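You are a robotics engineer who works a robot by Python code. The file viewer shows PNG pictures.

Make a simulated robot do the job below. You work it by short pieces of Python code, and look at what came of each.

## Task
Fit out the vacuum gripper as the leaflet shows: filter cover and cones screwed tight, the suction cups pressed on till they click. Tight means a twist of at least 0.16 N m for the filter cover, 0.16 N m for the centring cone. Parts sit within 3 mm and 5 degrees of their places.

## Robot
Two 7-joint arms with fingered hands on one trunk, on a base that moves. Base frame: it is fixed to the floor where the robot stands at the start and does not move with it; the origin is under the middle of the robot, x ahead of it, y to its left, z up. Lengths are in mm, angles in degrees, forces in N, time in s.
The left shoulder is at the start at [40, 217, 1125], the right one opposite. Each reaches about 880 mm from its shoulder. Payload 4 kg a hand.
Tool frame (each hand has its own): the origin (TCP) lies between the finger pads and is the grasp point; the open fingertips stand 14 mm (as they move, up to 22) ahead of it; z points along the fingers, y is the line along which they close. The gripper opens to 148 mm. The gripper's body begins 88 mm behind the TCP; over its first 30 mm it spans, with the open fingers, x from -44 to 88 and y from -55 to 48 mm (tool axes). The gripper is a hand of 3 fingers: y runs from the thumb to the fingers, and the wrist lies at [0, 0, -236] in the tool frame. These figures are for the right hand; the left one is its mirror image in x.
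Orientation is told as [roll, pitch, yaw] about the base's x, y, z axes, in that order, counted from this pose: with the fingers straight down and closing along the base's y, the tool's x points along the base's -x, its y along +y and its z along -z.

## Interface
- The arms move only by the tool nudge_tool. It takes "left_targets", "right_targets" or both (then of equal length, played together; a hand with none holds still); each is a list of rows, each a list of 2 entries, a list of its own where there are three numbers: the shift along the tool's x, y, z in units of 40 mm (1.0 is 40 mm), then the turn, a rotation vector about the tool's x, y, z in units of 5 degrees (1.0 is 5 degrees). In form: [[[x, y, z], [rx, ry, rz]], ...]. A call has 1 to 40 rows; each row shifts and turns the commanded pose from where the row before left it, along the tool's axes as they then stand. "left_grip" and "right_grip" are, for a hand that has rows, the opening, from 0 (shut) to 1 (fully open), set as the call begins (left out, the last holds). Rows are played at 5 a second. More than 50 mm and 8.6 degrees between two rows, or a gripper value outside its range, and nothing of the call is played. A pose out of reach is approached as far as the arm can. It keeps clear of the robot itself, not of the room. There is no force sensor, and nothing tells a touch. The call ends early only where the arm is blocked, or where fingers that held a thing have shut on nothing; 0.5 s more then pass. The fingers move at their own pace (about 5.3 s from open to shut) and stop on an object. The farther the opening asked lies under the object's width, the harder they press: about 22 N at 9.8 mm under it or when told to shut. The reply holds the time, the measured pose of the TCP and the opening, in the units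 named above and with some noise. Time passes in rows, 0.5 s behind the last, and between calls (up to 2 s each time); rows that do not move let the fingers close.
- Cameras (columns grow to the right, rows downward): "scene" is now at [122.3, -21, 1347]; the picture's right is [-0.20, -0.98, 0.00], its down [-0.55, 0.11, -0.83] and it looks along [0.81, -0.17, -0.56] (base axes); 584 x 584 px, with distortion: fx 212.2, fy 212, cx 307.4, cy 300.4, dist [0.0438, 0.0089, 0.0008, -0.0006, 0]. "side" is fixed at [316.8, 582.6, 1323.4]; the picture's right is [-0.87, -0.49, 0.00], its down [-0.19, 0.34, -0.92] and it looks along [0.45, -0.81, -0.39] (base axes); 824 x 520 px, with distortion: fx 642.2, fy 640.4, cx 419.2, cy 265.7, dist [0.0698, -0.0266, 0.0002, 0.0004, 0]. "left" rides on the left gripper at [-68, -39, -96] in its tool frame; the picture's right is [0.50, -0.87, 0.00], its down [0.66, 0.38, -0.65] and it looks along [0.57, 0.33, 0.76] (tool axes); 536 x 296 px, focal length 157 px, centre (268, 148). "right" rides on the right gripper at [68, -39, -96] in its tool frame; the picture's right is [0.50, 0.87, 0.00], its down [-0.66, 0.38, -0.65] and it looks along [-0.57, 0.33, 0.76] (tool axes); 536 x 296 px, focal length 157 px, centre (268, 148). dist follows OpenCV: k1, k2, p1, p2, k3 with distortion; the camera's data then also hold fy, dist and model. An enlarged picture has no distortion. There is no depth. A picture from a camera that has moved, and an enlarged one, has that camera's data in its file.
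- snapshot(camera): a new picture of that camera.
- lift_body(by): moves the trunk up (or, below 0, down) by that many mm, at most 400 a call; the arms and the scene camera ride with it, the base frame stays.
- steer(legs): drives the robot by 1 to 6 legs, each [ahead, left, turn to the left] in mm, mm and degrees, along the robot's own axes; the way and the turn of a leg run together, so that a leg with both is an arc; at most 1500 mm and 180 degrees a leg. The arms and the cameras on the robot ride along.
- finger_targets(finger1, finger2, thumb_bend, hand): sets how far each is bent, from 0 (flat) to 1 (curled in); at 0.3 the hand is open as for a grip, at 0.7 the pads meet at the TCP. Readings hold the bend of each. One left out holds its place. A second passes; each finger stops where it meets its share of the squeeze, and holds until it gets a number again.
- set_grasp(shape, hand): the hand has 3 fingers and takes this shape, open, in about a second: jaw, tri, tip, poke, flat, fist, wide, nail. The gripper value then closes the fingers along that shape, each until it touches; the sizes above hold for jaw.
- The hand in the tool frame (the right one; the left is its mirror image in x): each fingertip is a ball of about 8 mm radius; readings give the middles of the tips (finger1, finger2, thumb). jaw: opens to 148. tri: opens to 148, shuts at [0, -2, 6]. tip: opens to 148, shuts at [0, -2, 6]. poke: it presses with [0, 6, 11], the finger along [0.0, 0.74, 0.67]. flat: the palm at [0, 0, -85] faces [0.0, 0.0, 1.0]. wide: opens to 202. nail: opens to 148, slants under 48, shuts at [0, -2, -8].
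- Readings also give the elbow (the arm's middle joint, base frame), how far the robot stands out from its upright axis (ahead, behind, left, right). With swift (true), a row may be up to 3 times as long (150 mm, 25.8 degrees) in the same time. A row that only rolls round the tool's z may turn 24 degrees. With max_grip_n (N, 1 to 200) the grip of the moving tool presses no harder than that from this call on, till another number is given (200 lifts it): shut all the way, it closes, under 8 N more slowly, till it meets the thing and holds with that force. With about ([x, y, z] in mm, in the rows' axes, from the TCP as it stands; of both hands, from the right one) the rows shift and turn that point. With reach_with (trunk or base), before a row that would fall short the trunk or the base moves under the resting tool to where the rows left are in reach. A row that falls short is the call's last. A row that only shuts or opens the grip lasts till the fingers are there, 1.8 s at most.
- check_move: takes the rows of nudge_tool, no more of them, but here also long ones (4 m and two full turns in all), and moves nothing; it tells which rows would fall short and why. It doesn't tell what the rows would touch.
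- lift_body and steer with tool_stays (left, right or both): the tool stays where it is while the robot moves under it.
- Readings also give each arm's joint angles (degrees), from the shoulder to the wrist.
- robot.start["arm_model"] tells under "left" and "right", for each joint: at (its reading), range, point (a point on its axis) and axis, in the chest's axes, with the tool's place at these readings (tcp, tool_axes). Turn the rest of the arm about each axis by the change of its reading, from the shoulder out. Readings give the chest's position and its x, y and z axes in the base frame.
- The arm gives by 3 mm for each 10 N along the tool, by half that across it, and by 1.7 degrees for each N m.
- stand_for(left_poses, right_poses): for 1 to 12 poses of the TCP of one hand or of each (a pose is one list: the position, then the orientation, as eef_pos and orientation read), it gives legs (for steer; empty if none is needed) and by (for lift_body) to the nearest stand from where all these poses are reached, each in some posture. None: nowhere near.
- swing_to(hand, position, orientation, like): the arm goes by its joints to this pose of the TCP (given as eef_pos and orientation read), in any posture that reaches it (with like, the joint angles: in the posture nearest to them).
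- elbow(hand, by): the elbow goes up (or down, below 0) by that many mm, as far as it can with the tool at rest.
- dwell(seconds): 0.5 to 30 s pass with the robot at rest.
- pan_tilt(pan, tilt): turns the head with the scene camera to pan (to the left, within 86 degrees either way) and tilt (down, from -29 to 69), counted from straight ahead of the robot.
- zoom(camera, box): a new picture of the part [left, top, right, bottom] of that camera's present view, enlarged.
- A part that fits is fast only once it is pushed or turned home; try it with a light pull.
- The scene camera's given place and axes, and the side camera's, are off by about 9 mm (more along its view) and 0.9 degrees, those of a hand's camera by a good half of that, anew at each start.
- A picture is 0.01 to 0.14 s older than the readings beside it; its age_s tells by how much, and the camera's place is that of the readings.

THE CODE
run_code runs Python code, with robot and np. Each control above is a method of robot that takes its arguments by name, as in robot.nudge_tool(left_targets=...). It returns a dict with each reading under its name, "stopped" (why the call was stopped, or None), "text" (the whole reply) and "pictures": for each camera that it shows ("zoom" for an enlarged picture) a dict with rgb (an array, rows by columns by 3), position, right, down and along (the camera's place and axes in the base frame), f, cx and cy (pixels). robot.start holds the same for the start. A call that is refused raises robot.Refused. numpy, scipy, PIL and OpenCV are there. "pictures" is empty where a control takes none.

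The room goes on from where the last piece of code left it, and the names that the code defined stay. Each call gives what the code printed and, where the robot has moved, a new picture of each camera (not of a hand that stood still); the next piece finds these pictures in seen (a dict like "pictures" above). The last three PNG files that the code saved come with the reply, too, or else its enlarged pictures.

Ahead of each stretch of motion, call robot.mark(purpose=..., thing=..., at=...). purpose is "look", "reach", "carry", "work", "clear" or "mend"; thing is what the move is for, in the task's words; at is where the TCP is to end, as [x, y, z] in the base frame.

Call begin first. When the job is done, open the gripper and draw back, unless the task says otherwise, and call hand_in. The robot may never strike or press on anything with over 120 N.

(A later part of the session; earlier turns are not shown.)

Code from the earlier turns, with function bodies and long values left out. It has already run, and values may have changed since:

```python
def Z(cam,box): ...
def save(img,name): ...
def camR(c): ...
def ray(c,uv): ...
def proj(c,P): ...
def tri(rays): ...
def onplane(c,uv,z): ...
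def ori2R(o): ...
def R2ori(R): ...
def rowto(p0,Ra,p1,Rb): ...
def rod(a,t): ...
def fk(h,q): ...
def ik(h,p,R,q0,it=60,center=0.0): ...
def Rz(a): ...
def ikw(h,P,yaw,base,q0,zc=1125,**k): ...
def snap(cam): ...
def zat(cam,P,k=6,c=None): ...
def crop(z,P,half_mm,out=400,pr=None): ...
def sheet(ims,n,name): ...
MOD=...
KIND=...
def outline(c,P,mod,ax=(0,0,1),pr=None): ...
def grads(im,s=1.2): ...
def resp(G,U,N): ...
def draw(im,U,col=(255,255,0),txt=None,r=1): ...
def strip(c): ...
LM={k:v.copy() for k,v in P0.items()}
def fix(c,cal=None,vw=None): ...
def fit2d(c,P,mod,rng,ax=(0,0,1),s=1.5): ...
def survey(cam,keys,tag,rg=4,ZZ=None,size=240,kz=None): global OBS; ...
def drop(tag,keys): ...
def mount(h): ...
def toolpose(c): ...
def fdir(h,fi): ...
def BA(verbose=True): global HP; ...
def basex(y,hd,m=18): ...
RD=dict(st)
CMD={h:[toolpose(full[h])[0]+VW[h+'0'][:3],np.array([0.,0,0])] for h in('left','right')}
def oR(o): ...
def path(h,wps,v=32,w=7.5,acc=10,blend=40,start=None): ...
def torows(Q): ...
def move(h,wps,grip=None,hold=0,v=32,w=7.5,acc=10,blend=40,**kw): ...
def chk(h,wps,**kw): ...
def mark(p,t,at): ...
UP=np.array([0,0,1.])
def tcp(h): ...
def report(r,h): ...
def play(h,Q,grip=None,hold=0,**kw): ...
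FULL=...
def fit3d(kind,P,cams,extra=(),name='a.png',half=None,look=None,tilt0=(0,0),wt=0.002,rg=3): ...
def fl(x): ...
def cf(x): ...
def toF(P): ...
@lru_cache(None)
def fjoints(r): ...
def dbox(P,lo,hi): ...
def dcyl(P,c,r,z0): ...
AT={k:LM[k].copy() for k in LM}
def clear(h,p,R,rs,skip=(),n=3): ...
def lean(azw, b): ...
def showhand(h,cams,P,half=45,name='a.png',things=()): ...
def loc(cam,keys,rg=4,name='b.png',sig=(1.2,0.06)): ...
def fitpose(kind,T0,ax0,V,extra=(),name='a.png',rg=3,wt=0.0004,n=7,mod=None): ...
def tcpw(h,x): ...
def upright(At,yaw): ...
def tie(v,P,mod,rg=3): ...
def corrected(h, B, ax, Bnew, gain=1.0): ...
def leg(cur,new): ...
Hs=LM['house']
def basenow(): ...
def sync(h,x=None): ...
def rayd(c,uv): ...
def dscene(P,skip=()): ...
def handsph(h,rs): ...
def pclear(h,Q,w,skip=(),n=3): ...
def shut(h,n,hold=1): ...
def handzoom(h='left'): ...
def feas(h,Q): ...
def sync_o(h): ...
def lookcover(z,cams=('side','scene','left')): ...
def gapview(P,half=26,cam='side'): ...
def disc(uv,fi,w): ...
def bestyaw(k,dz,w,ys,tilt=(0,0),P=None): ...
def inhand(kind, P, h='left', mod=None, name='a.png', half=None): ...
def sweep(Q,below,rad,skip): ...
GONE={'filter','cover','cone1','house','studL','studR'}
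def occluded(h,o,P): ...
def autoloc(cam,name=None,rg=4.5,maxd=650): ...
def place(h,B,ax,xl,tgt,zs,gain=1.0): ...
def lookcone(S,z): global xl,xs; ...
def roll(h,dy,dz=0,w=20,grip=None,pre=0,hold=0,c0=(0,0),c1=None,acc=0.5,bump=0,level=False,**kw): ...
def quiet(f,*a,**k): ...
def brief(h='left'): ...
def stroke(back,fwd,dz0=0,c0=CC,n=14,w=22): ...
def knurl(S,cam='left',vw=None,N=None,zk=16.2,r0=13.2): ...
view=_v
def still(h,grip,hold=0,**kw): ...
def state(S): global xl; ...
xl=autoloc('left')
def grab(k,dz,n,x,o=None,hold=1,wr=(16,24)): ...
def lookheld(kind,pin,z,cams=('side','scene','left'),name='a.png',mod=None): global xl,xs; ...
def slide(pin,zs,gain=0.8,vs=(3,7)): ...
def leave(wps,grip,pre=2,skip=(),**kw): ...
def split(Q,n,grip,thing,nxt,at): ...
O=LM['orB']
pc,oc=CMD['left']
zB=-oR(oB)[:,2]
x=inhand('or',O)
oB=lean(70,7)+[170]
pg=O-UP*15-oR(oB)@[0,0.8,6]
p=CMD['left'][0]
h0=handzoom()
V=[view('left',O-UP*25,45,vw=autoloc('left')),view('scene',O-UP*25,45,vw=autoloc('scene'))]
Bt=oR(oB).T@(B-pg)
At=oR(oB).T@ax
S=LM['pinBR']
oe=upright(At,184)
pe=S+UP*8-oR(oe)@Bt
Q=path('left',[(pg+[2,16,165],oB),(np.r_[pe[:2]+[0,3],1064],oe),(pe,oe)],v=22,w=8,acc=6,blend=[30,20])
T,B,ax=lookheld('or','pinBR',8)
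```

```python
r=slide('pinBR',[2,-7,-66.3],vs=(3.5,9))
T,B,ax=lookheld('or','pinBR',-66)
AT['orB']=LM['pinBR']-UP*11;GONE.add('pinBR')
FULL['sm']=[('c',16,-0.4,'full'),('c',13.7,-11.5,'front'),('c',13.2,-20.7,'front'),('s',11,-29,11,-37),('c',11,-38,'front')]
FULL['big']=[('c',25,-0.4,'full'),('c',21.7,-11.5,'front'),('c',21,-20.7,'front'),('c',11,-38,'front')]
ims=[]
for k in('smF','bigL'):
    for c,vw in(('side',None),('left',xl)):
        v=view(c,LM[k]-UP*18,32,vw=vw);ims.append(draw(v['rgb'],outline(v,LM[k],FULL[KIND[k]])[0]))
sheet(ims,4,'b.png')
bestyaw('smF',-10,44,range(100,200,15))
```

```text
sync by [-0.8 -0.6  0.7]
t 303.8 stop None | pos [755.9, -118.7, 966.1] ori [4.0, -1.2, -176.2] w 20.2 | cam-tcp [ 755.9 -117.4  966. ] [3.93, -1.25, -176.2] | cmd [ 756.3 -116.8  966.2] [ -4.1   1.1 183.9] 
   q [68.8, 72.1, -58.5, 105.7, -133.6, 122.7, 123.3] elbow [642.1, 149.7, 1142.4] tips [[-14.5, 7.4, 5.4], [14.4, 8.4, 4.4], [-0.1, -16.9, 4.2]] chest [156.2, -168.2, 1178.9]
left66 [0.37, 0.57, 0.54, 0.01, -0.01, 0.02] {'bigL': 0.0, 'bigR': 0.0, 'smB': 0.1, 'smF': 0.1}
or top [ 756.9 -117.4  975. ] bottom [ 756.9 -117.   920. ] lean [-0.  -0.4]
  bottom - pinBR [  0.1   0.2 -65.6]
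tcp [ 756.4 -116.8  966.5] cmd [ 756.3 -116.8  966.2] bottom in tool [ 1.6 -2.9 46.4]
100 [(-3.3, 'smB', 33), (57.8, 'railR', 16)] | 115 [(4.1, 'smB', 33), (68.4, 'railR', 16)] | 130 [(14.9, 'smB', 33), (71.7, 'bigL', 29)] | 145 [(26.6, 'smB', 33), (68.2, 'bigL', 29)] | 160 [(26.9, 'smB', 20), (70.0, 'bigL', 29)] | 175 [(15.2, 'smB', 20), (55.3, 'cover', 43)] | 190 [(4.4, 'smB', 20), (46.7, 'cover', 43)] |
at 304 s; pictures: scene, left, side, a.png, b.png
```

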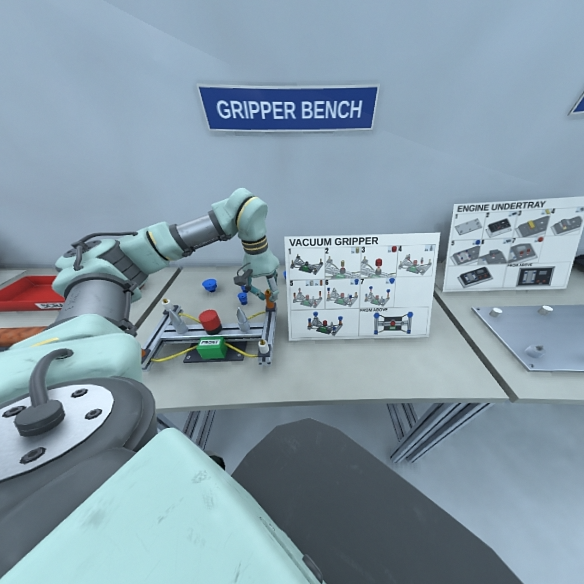

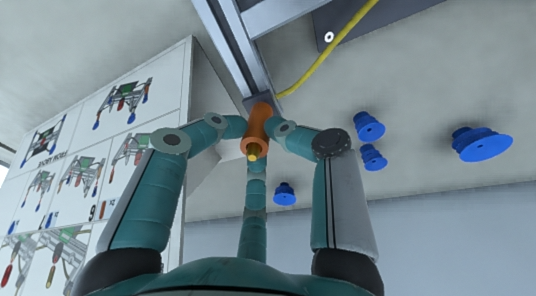

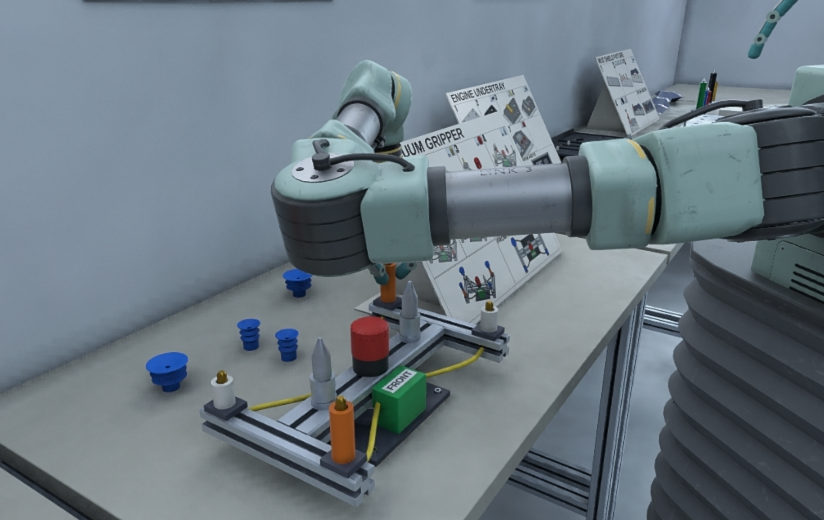

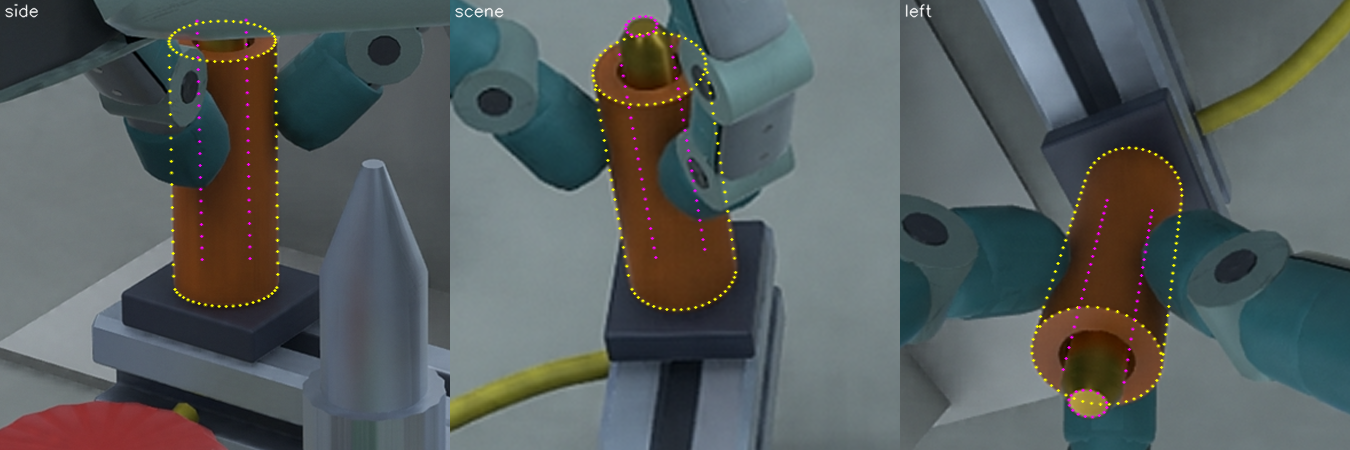

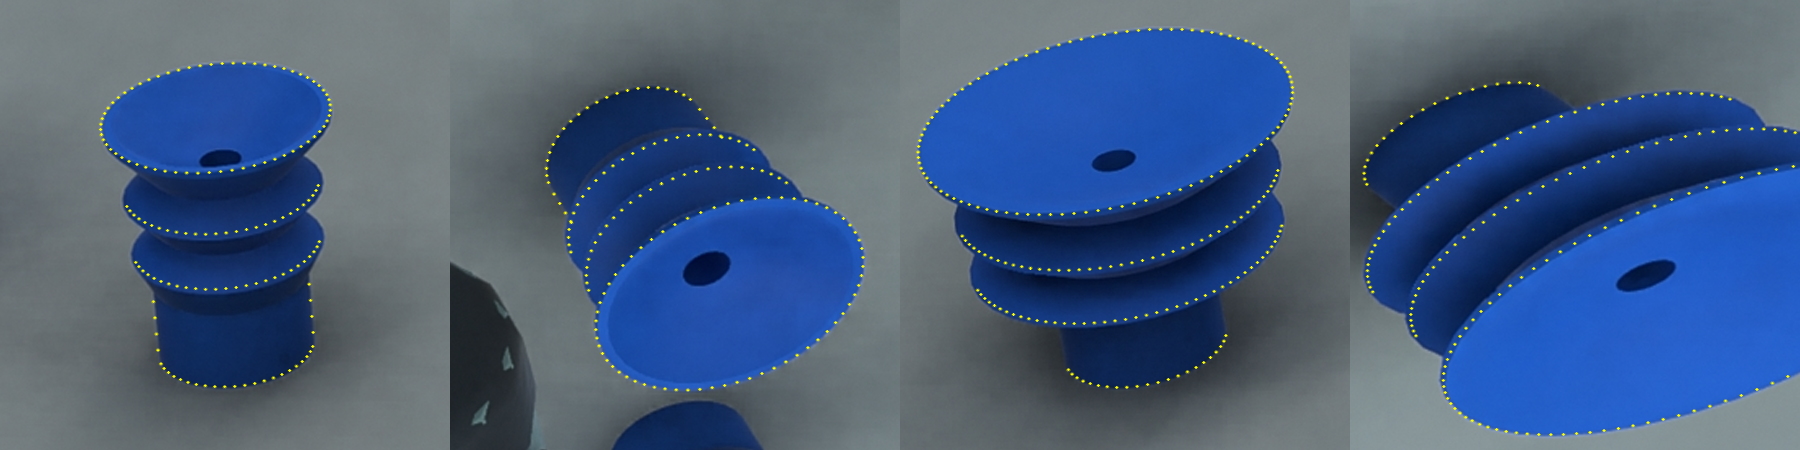

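```python
FULL['sm']=[('c',16,-0.4,'full'),('c',13.7,-12,'front'),('c',13.3,-21.3,'front'),('s',11,-29,11,-37),('c',11,-38,'front')]
FULL['big']=[('c',25,-0.4,'full'),('c',21.6,-12,'front'),('c',21,-21.2,'front'),('c',11,-38,'front')]
MOD['tipL']=[('c',3,0,'full'),('s',3,0,4.9,-3.5),('c',10.9,-11,'full'),('s',10.9,-14,10.9,-60)];MOD['tipS']=MOD['tipL'][:3]
for n_,src,kd in(('tFL','pinFL','tipL'),('tBR','pinBR','tipL'),('tBL','pinBL','tipS'),('tFR','pinFR','tipS')):LM[n_]=LM[src].copy();KIND[n_]=kd
LM['lid']=Hs+UP*25.9;KIND['lid']='cover'
sync('left',xl);pc,oc=CMD['left'];U_=LM['smF']
Q=leave([(np.r_[pc[:2],1030],[-3,1,182]),(np.r_[U_[:2],1005],155),(U_+UP*21,152)],40,pre=0,v=24,w=8,acc=8,blend=[22,50])
mark('clear','long orange spacer',pc+UP*55)
quiet(still,'left',35)
mark('reach','small suction cup',U_-UP*11)
r=play('left',Q,grip=45);x=inhand('sm',U_)
```

```text
sync by [ 0.  -0.   0.3]
16 [(7.4, 'orB', 24), (10.2, 'smF', 11), (13.4, 'pinBR', 24), (26.3, 'leaflet', 16)]
t 308.3 stop None | pos [855.8, -9.2, 908.2] ori [0.0, -0.1, 152.4] w 45.4 | cam-tcp [856.2 -11.7 907.6] [0.16, -0.19, 152.48] | cmd [855.8 -10.1 909. ] [  0.   0. 152.] 
   q [70.0, 75.1, -69.6, 80.5, -130.3, 109.6, 71.6] elbow [634.2, 167.3, 1148.1] tips [[-25.9, 15.2, 5.7], [27.9, 15.4, 4.9], [0.5, -29.9, 5.6]] chest [156.4, -167.9, 1178.9]
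true tcp [856.1 -10.3 907.6] cmd [855.8 -10.1 909. ]
at 308 s; pictures: scene, left, side, a.png
```

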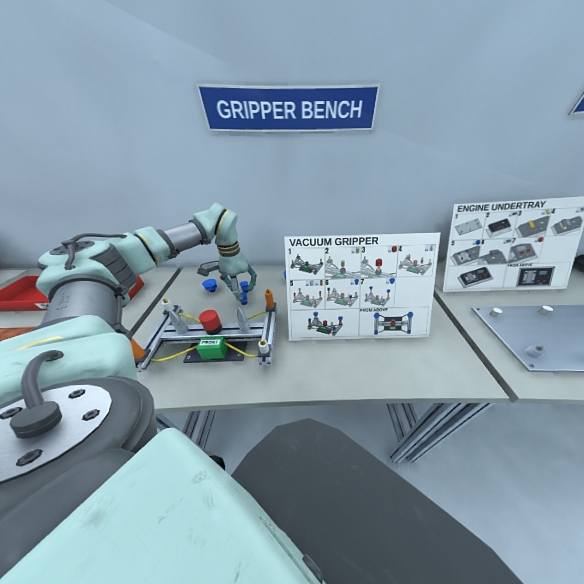

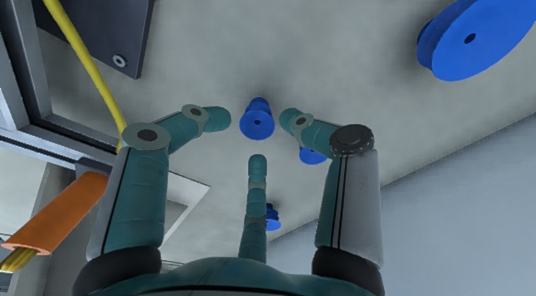

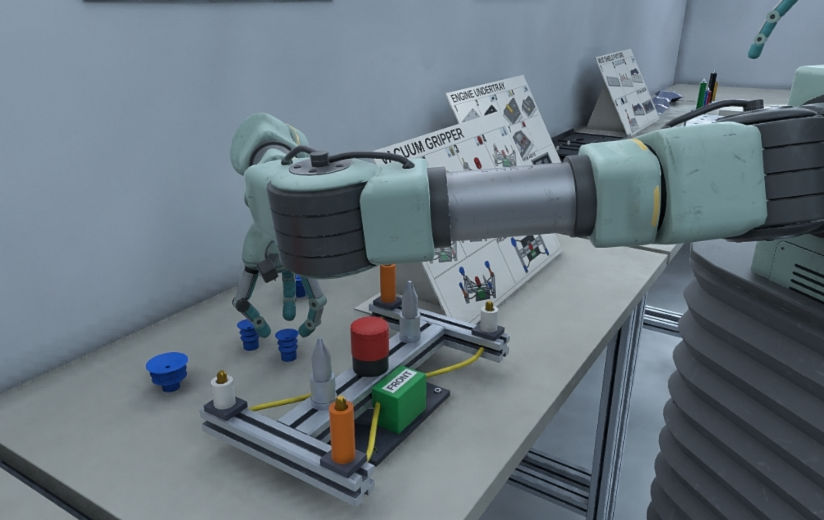

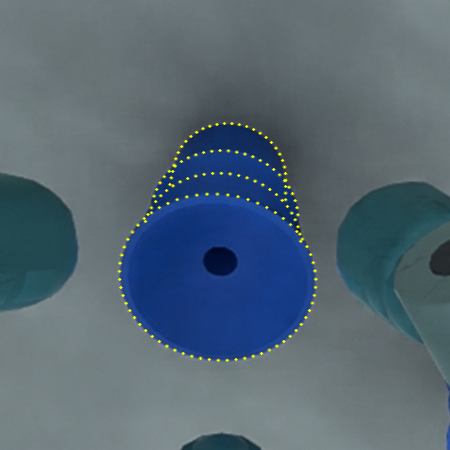

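```python
h0=grab('smF',-11,12,x,wr=(16,34))
V=[view('side',U_-UP*18,38),view('left',U_-UP*18,38,vw=autoloc('left'))]
T,B,ax=fitpose('sm',U_,UP,V)
```

```text
sync by [ 0.3 -0.1 -1.4]
t 311.5 stop None | pos [856.5, -10.4, 877.0] ori [0.0, 0.2, 152.0] w 25.8 | cam-tcp [856.3 -10.7 878. ] [0.02, 0.25, 151.99] | cmd [856.1  -9.4 877. ] [  0.    0.  152.5] 
   q [65.3, 74.8, -69.1, 80.1, -128.2, 103.4, 74.0] elbow [634.5, 163.7, 1138.7] tips [[-15.9, 9.2, 5.2], [18.2, 9.9, 4.4], [0.2, -19.5, 4.5]] chest [156.4, -167.9, 1178.9]
left68 [-0.22, 0.15, -0.79, 0.01, 0.01, -0.0] {'bigR': 0.0}
sm top [857.1 -11.  888.9] bottom [856.6 -11.5 850.9] lean [0.7 0.7]
at 312 s; pictures: scene, left, side, a.png
```

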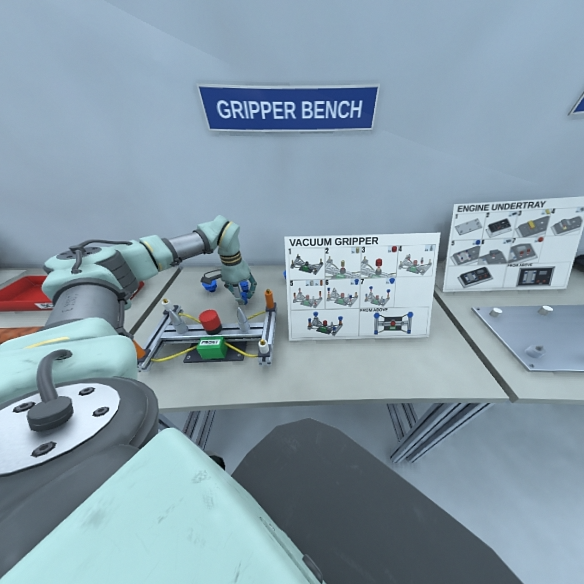

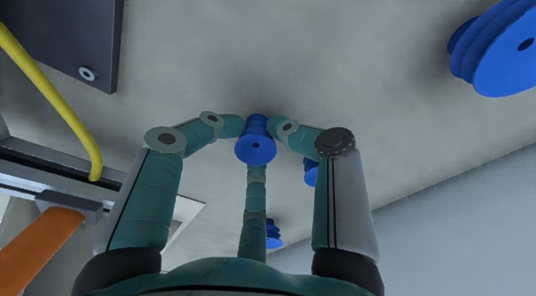

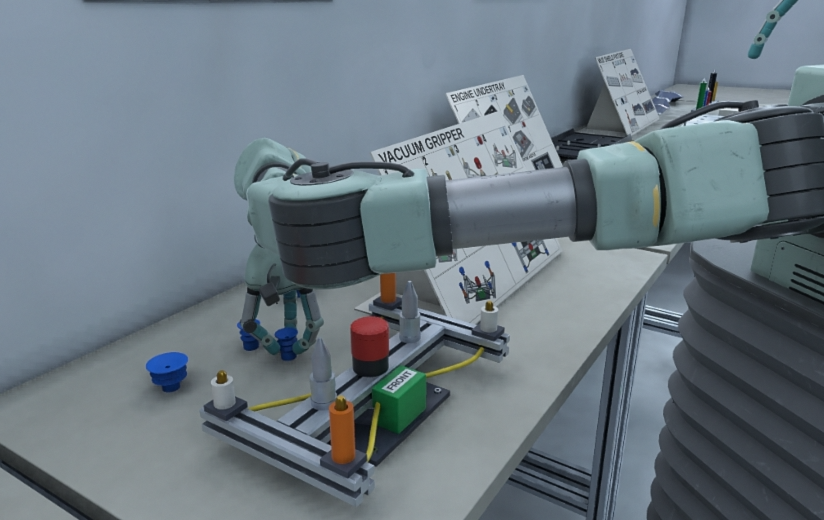

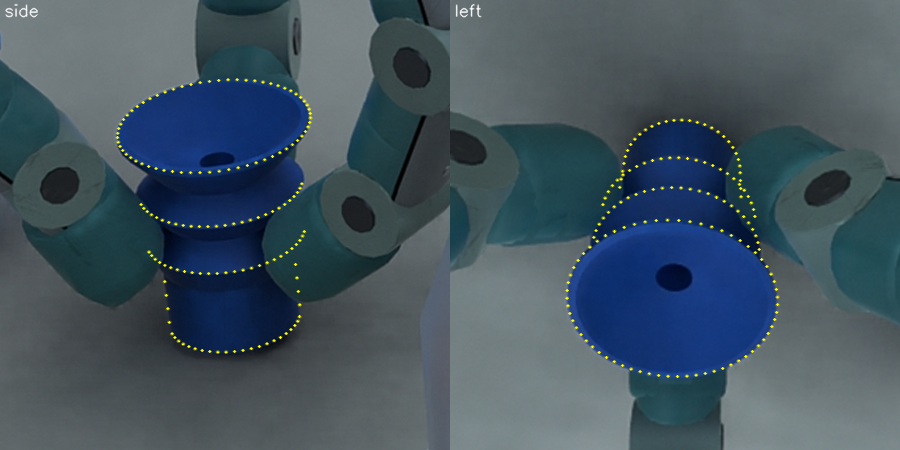

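```python
below=26.5;S=LM['pinFR'];pe=S+UP*(below+7);GONE.add('tFR')
bestyaw('pinFR',0,42,range(80,150,10),P=S+UP*13)
Q=path('left',[(np.r_[U_[:2]+[-6,-3],1050],148),(np.r_[pe[:2],1050],108),(pe,105)],v=28,w=8,acc=7,blend=[70,32])
print(len(Q),pclear('left',Q,26,['table','smF']),sweep(Q,below,11,['smF']));assert feas('left',Q)
mark('carry','small suction cup',S+UP*(below-11))
r=play('left',Q);save(np.hstack([h0,handzoom()]),'b.png')
T,B,ax=lookheld('sm','pinFR',7)
```

```text
80 [(16.5, 'whiteR', 11), (38.6, 'railR', 37)] | 90 [(16.5, 'whiteR', 11), (38.6, 'railR', 37)] | 100 [(16.5, 'whiteR', 11), (37.1, 'cone2', 31)] | 110 [(16.5, 'whiteR', 11), (31.6, 'cone2', 29)] | 120 [(16.5, 'whiteR', 11), (28.3, 'cone2', 29)] | 130 [(16.5, 'whiteR', 24), (28.0, 'cone2', 29)] | 140 [(16.5, 'whiteR', 24), (30.8, 'cone2', 29)] | 
22 [(22.8, 'pinFR', 11), (30.8, 'whiteR', 11), (31.0, 'smB', 20)] [(9.2, 'pinFR'), (18.0, 'whiteR'), (31.8, 'cone2')]
t 316.3 stop None | pos [596.2, -107.4, 991.8] ori [-0.2, 0.1, 104.6] w 26.2 | cam-tcp [ 597.  -107.7  992.4] [-0.28, 0.05, 104.72] | cmd [ 597.2 -108.4  992.1] [  0.   0. 105.] 
   q [80.9, 75.6, -66.9, 140.4, -125.1, 125.7, 75.6] elbow [634.9, 162.9, 1171.2] tips [[-16.4, 9.4, 4.9], [18.2, 9.9, 4.4], [0.2, -19.5, 4.5]] chest [156.6, -168.6, 1177.8]
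left69 [-0.16, 0.22, -0.37, 0.0, 0.0, 0.0] {'tBR': 0.0}
sm top [ 596.8 -108.5 1003. ] bottom [ 596.8 -108.4  965. ] lean [-0.1 -0.1]
  bottom - pinFR [-0.4 -0.   6.3]
tcp [ 596.8 -107.5  992. ] cmd [ 597.2 -108.4  992.1] bottom in tool [ 0.9  0.3 27. ]
at 316 s; pictures: scene, left, side, b.png, a.png
```

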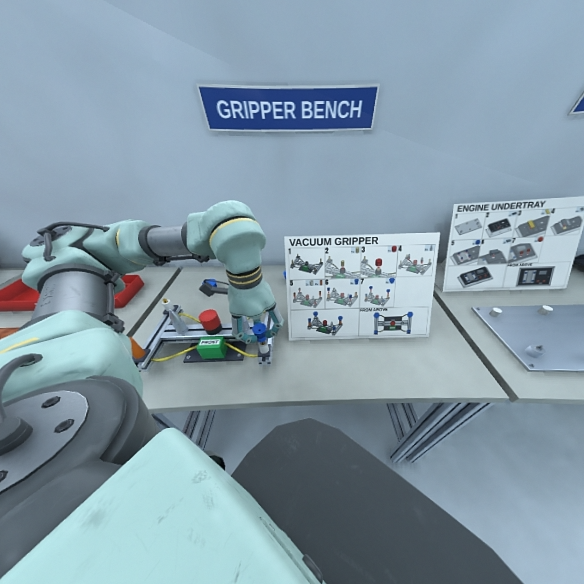

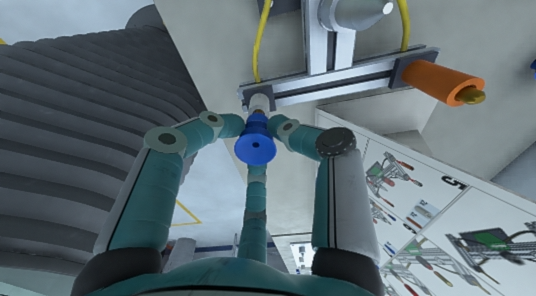

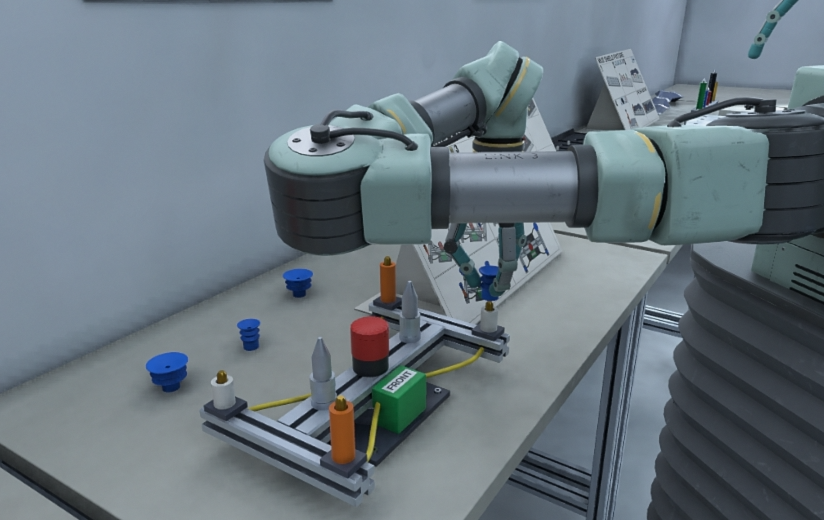

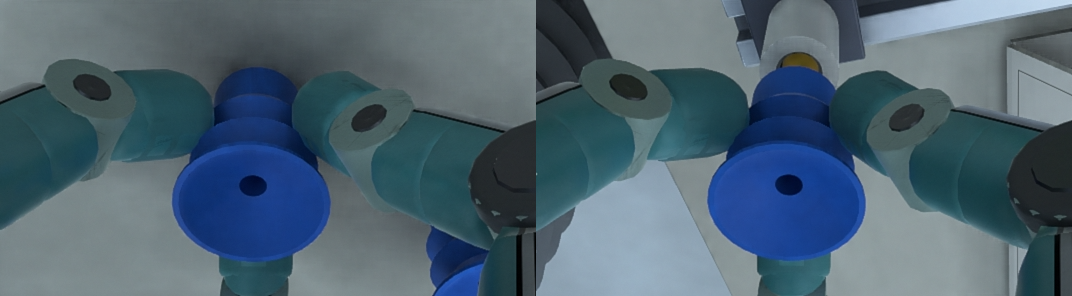

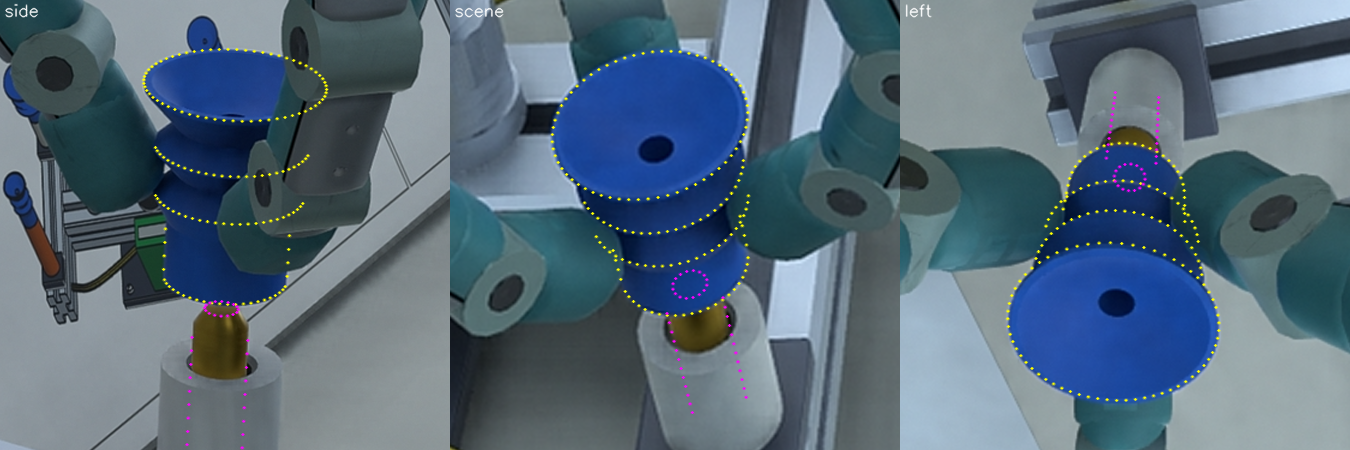

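```python
mark('work','small suction cup',S+UP*(below-11))
r=slide('pinFR',[2,-16],gain=0.3,vs=(2.5,3))
T,B,ax=lookheld('sm','pinFR',-9.5)
```

```text
sync by [-0.4  0.9 -0.1]
t 318.6 stop None | pos [597.1, -108.3, 974.6] ori [-0.4, 0.1, 104.7] w 26.7 | cam-tcp [ 596.1 -107.4  973.9] [-0.4, 0.2, 104.77] | cmd [ 597.2 -107.5  969.7] [ -0.   -0.3 104.7] 
   q [77.5, 76.1, -67.9, 140.8, -126.8, 122.2, 77.1] elbow [632.5, 167.0, 1164.5] tips [[-16.1, 8.7, 4.4], [16.5, 9.7, 4.5], [0.2, -19.5, 4.5]] chest [153.8, -166.6, 1178.9]
left71 [0.35, 0.17, 0.37, -0.0, -0.0, 0.0] {'tBR': 0.0}
sm top [ 596.5 -108.2  986.5] bottom [ 596.2 -108.6  948.5] lean [0.6 0.5]
  bottom - pinFR [ -1.   -0.2 -10.2]
tcp [ 596.4 -107.3  974.2] cmd [ 597.2 -107.5  969.7] bottom in tool [ 1.1  0.8 25.8]
at 319 s; pictures: scene, left, side, a.png
```

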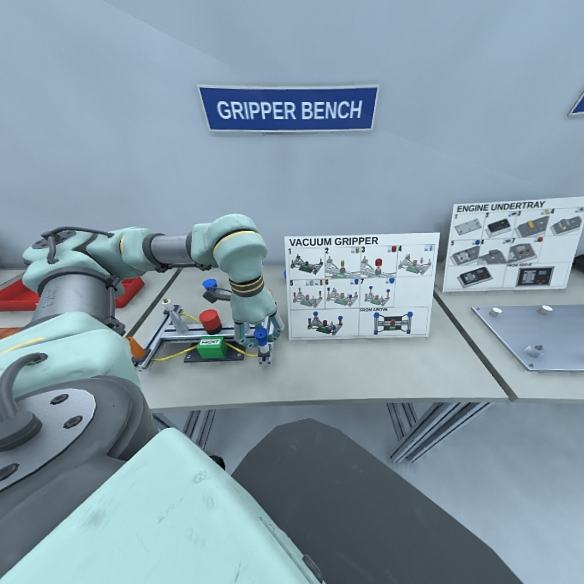

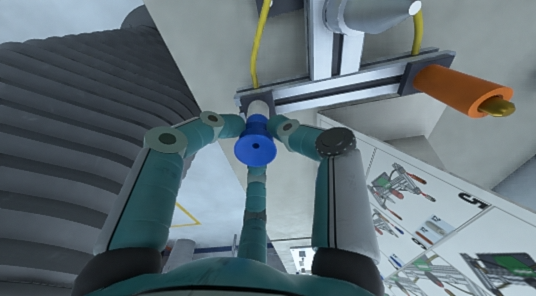

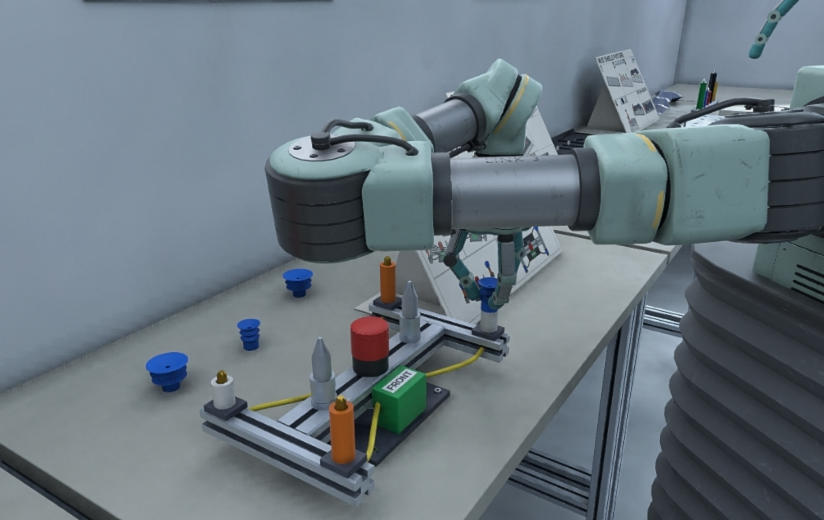

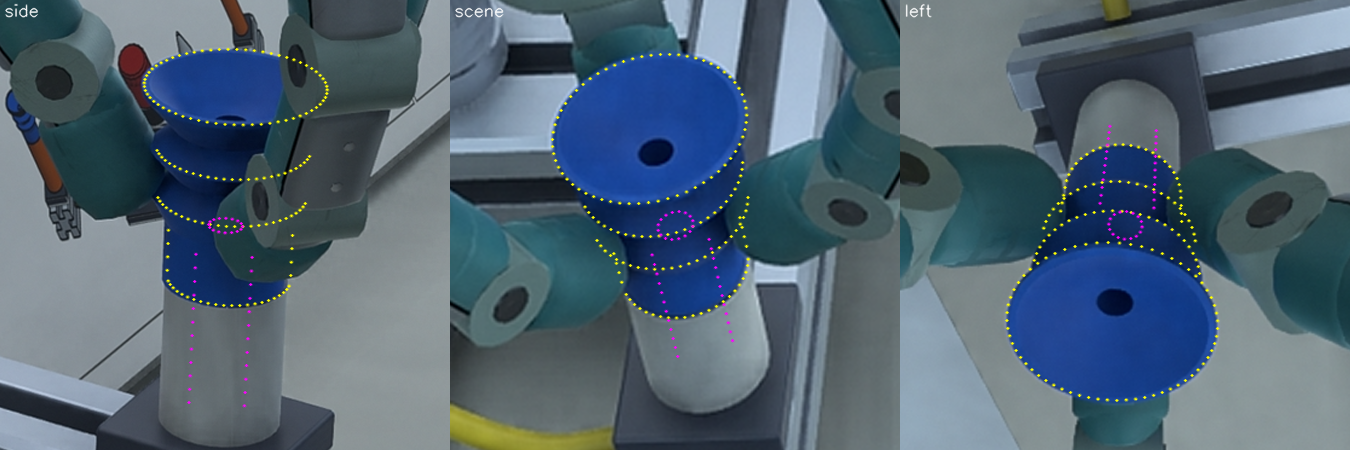

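```python
def cupz(kind,pin,z=-11,cam='side',vw=None):
    S=LM[pin];v=view(cam,S+UP*5,30 if kind=='sm' else 36,vw=vw);P=S+UP*(38+z);sc=v['f']/((P-v['position'])@v['along'])
    o,_,U=fit2d(v,P,FULL[kind],4*sc);up=proj(v,P+UP)-proj(v,P);dz=o@up/(up@up)
    print(cam,'cup bottom below pin tip %.2f'%(z+dz),'tcp z',RD['left_eef_pos'][2],round(tcp('left')[0][2],1),'cmd',round(CMD['left'][0][2],1));return draw(v['rgb'],U,r=.7)
def dzmove(dz,v=2,hold=0):
    p,o=CMD['left'];return quiet(move,'left',[(p+UP*dz,o)],v=v,acc=v,hold=hold)
i0=cupz('sm','pinFR');dzmove(-3.5);i1=cupz('sm','pinFR');dzmove(11,v=3);i2=cupz('sm','pinFR');brief()
sheet([i0,i1,i2],3,'a.png')
```

```text
side cup bottom below pin tip -10.45 tcp z 974.6 973.9 cmd 969.7
side cup bottom below pin tip -10.45 tcp z 973.0 972.8 cmd 966.2
side cup bottom below pin tip -10.45 tcp z 974.2 973.6 cmd 977.2
t 321.0 [ 595.9 -108.1  973.6] lag -0.02 w 25.6 J7 77.1 [[-15.3, 9.2, 5.8], [18.8, 9.6, 4.9], [0.2, -19.5, 4.5]] elbow [635.9, 168.5, 1164.7]
at 321 s; pictures: scene, side, a.png
```

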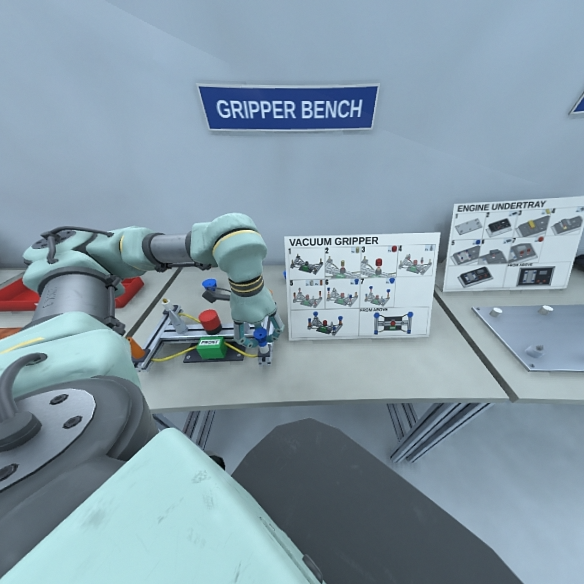

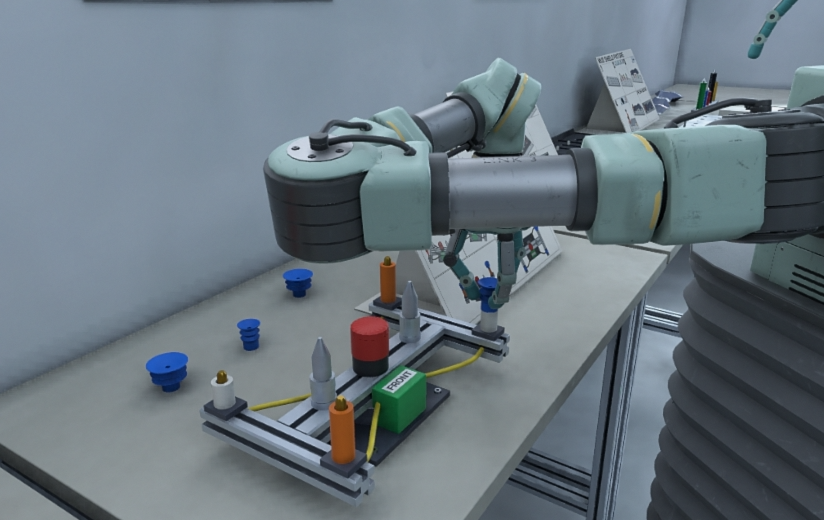

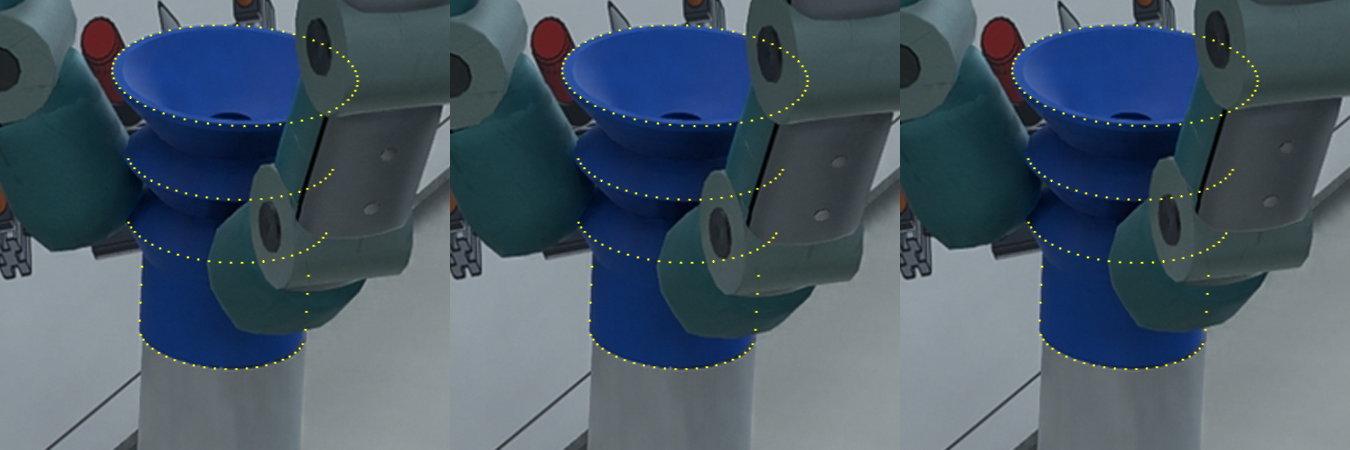

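```python
AT['smF']=LM['pinFR']+UP*27.5
pc,oc=CMD['left'];U_=LM['smB']
Q=leave([(np.r_[pc[:2],1045],106),(np.r_[U_[:2]+[-22,0],1025],140),(U_+UP*21,145)],45,pre=0,v=30,w=8,acc=8,blend=[25,65])
mark('clear','small suction cup',pc+UP*55)
quiet(still,'left',45)
mark('reach','small suction cup',U_-UP*11)
r=play('left',Q);x=inhand('sm',U_)
```

```text
21 [(4.6, 'smF', 24), (11.9, 'smB', 11), (18.6, 'pinFR', 24), (21.0, 'whiteR', 24)]
t 326.7 stop None | pos [921.7, -6.2, 907.4] ori [0.5, -0.1, 144.9] w 45.5 | cam-tcp [922.   -7.3 907.7] [0.42, -0.07, 144.9] | cmd [922.7  -7.  909. ] [  0.   0. 145.] 
   q [74.5, 64.8, -68.7, 55.1, -135.8, 112.4, 47.0] elbow [662.1, 104.5, 1140.8] tips [[-25.8, 15.4, 6.6], [26.3, 15.0, 5.5], [-0.1, -29.8, 5.7]] chest [156.7, -166.3, 1177.9]
true tcp [922.2  -6.2 907.7] cmd [922.7  -7.  909. ]
at 327 s; pictures: scene, left, side, a.png
```

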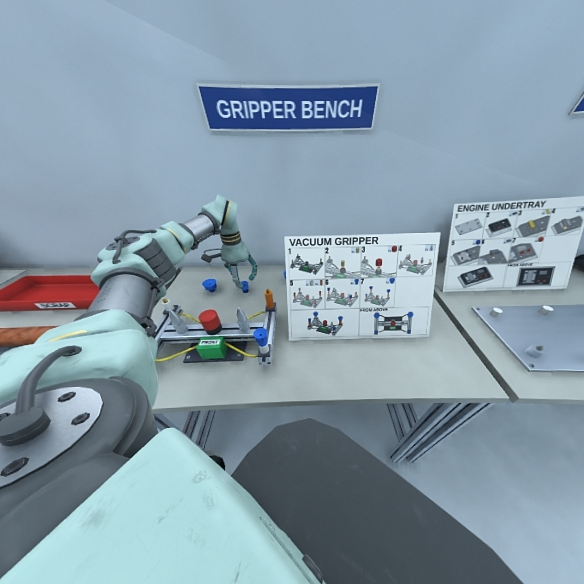

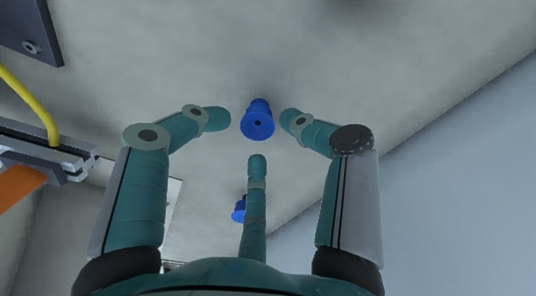

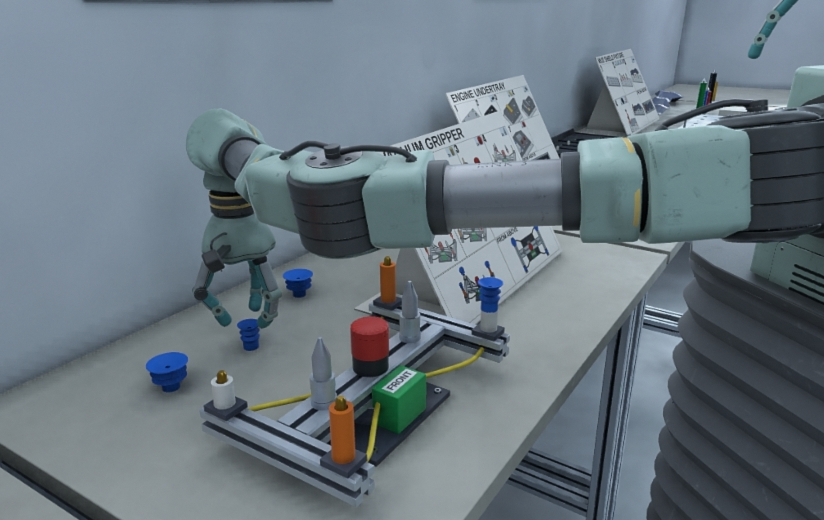

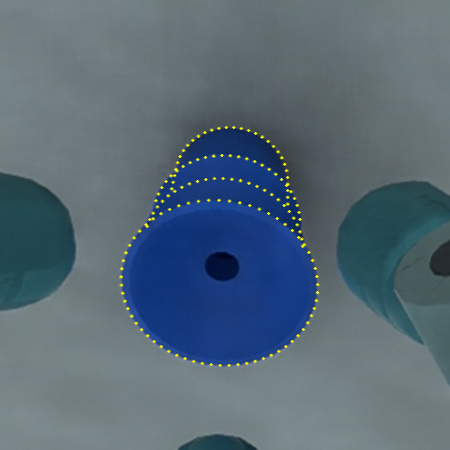

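```python
h0=grab('smB',-11,12,x,wr=(21,30))
below=27;S=LM['pinFL'];pe=S+UP*(below+7);GONE.add('tFL')
Q=path('left',[(np.r_[U_[:2]+[-25,12],1048],145),(np.r_[pe[:2],1056],145),(pe,145)],v=28,w=8,acc=7,blend=[75,24])
print(len(Q),pclear('left',Q,26,['table','smB']),sweep(Q,below,11,['smB']));assert feas('left',Q)
mark('carry','small suction cup',S+UP*(below-11))
r=play('left',Q);save(np.hstack([h0,handzoom()]),'b.png')
T,B,ax=lookheld('sm','pinFL',7)
```

```text
sync by [-0.5  0.8 -1.3]
t 329.7 stop None | pos [923.6, -6.2, 876.5] ori [-0.2, 0.0, 144.9] w 25.2 | cam-tcp [922.1  -7.5 876.5] [-0.13, -0.13, 144.82] | cmd [923.1  -6.3 877. ] [  0.    0.  144.9] 
   q [70.1, 63.9, -67.3, 54.3, -134.2, 107.4, 49.4] elbow [662.6, 101.5, 1126.3] tips [[-16.0, 10.0, 5.4], [18.3, 9.6, 4.9], [-0.4, -19.1, 4.6]] chest [156.7, -166.2, 1177.9]
24 [(23.2, 'pinFL', 11), (31.3, 'orF', 11), (46.0, 'cone1', 11)] [(9.2, 'pinFL'), (18.0, 'orF'), (34.4, 'cone1')]
t 334.8 stop None | pos [612.1, 190.3, 1019.1] ori [-0.2, 0.0, 144.9] w 25.2 | cam-tcp [ 611.8  188.3 1018.6] [-0.18, 0.0, 144.9] | cmd [ 613.5  190.9 1019.7] [  0.   0. 145.] 
   q [92.5, 124.8, -75.0, 123.2, -130.7, 132.6, 45.4] elbow [385.8, 336.2, 1180.0] tips [[-16.0, 10.0, 5.4], [18.3, 9.6, 4.9], [-0.4, -19.1, 4.6]] chest [153.2, -166.4, 1179.3]
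left73 [0.01, 1.21, 0.04, 0.03, -0.03, 0.08] {'bigL': 0.2, 'tBL': 0.2}
sm top [ 612.3  188.7 1030.7] bottom [612.2 188.7 992.7] lean [ 0.1 -0.1]
  bottom - pinFL [-1.4 -2.1  7. ]
tcp [ 612.   189.6 1018.6] cmd [ 613.5  190.9 1019.7] bottom in tool [ 0.6  0.7 25.9]
at 335 s; pictures: scene, left, side, b.png, a.png
```

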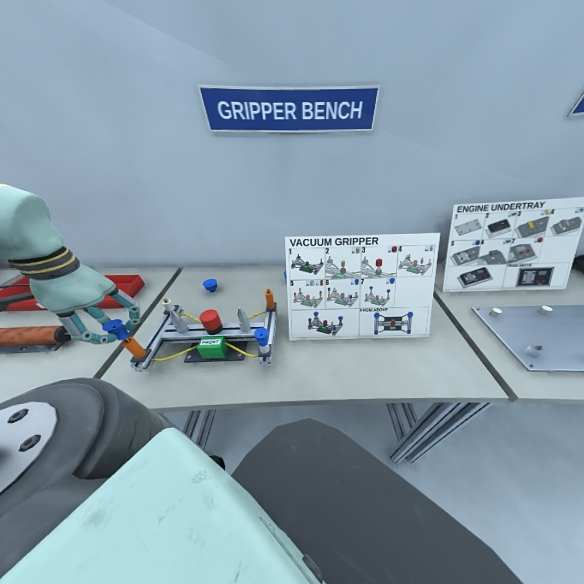

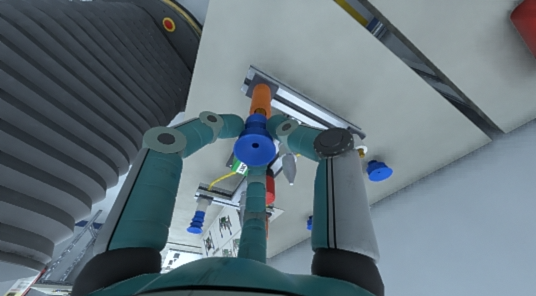

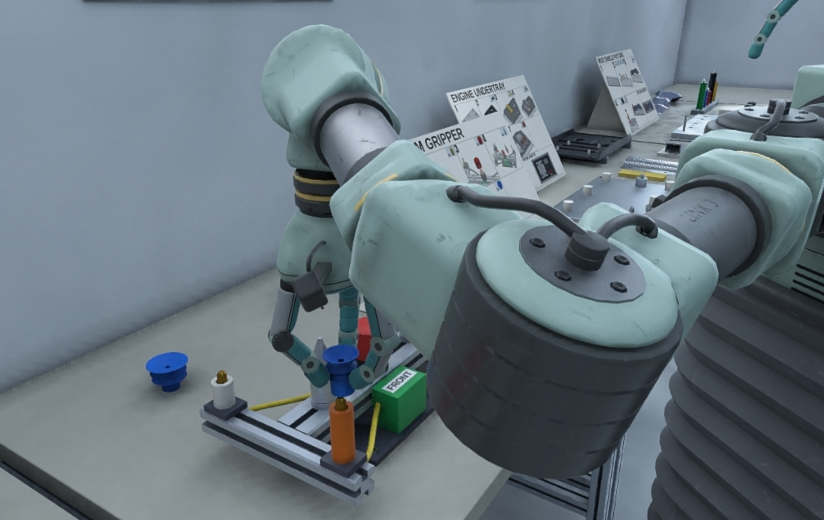

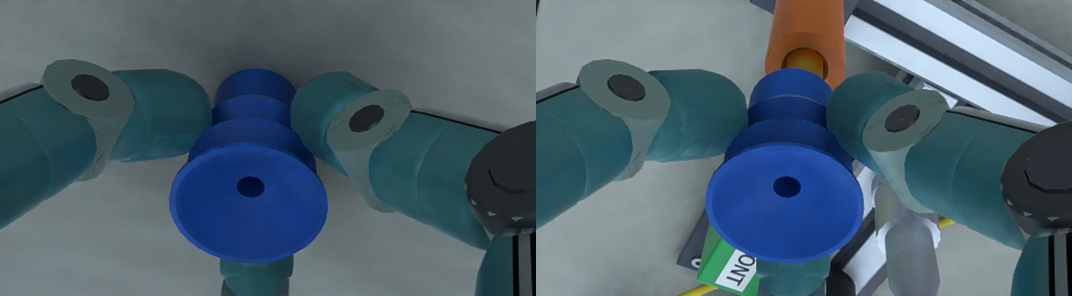

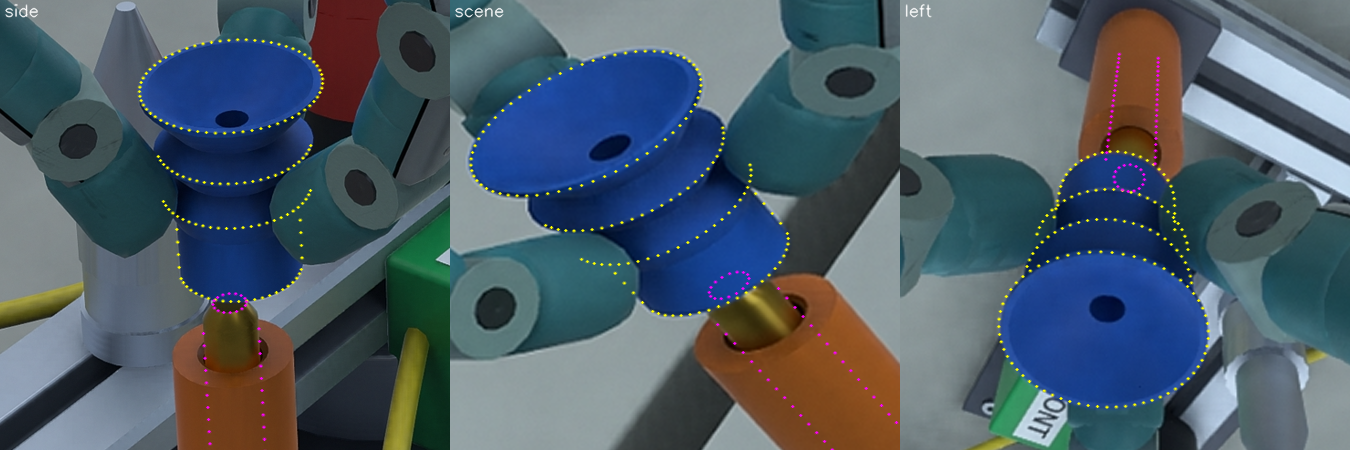

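```python
def cupz(kind,pin,z=-11,cam='side',vw=None):
    S=LM[pin];v=view(cam,S+UP*5,30 if kind=='sm' else 36,vw=vw);P=S+UP*(38+z);sc=v['f']/((P-v['position'])@v['along'])
    o,_,U=fit2d(v,P,FULL[kind],5*sc);up=proj(v,P+UP)-proj(v,P);dz=o@up/(up@up);cupz.z=z+dz
    print(cam,'cup bottom below pin tip %.2f'%(z+dz),'tcp z',RD['left_eef_pos'][2],round(tcp('left')[0][2],1),'cmd',round(CMD['left'][0][2],1));return draw(v['rgb'],U,r=.7)
mark('work','small suction cup',S+UP*(below-11))
r=slide('pinFL',[2.5,-19],gain=0.3,vs=(2.7,3))
i1=cupz('sm','pinFL');save(i1,'a.png');assert cupz.z<-10
dzmove(10.3,v=3);i2=cupz('sm','pinFL');brief()
sheet([i1,i2],2,'a.png')
```

```text
sync by [-1.5 -1.3 -1.1]
t 337.3 stop None | pos [614.1, 191.8, 998.7] ori [-0.5, 0.1, 145.0] w 27.1 | cam-tcp [613.1 189.9 998.8] [-0.52, 0.27, 145.02] | cmd [613.3 191.7 992.6] [  0.1  -0.2 145. ] 
   q [94.6, 125.3, -80.0, 123.4, -131.2, 128.7, 47.1] elbow [380.6, 336.3, 1172.4] tips [[-16.6, 9.1, 4.9], [16.4, 8.7, 4.1], [-0.2, -17.9, 5.1]] chest [151.6, -166.1, 1180.0]
side cup bottom below pin tip -10.41 tcp z 998.7 998.8 cmd 992.6
side cup bottom below pin tip -10.38 tcp z 1001.0 1000.6 cmd 1002.9
t 338.8 [ 613.5  191.3 1000.6] lag -0.09 w 25.3 J7 47.0 [[-16.4, 10.7, 5.9], [17.7, 9.7, 5.6], [-0.2, -17.9, 5.1]] elbow [381.6, 334.3, 1172.6]
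at 339 s; pictures: scene, left, side, a.png
```

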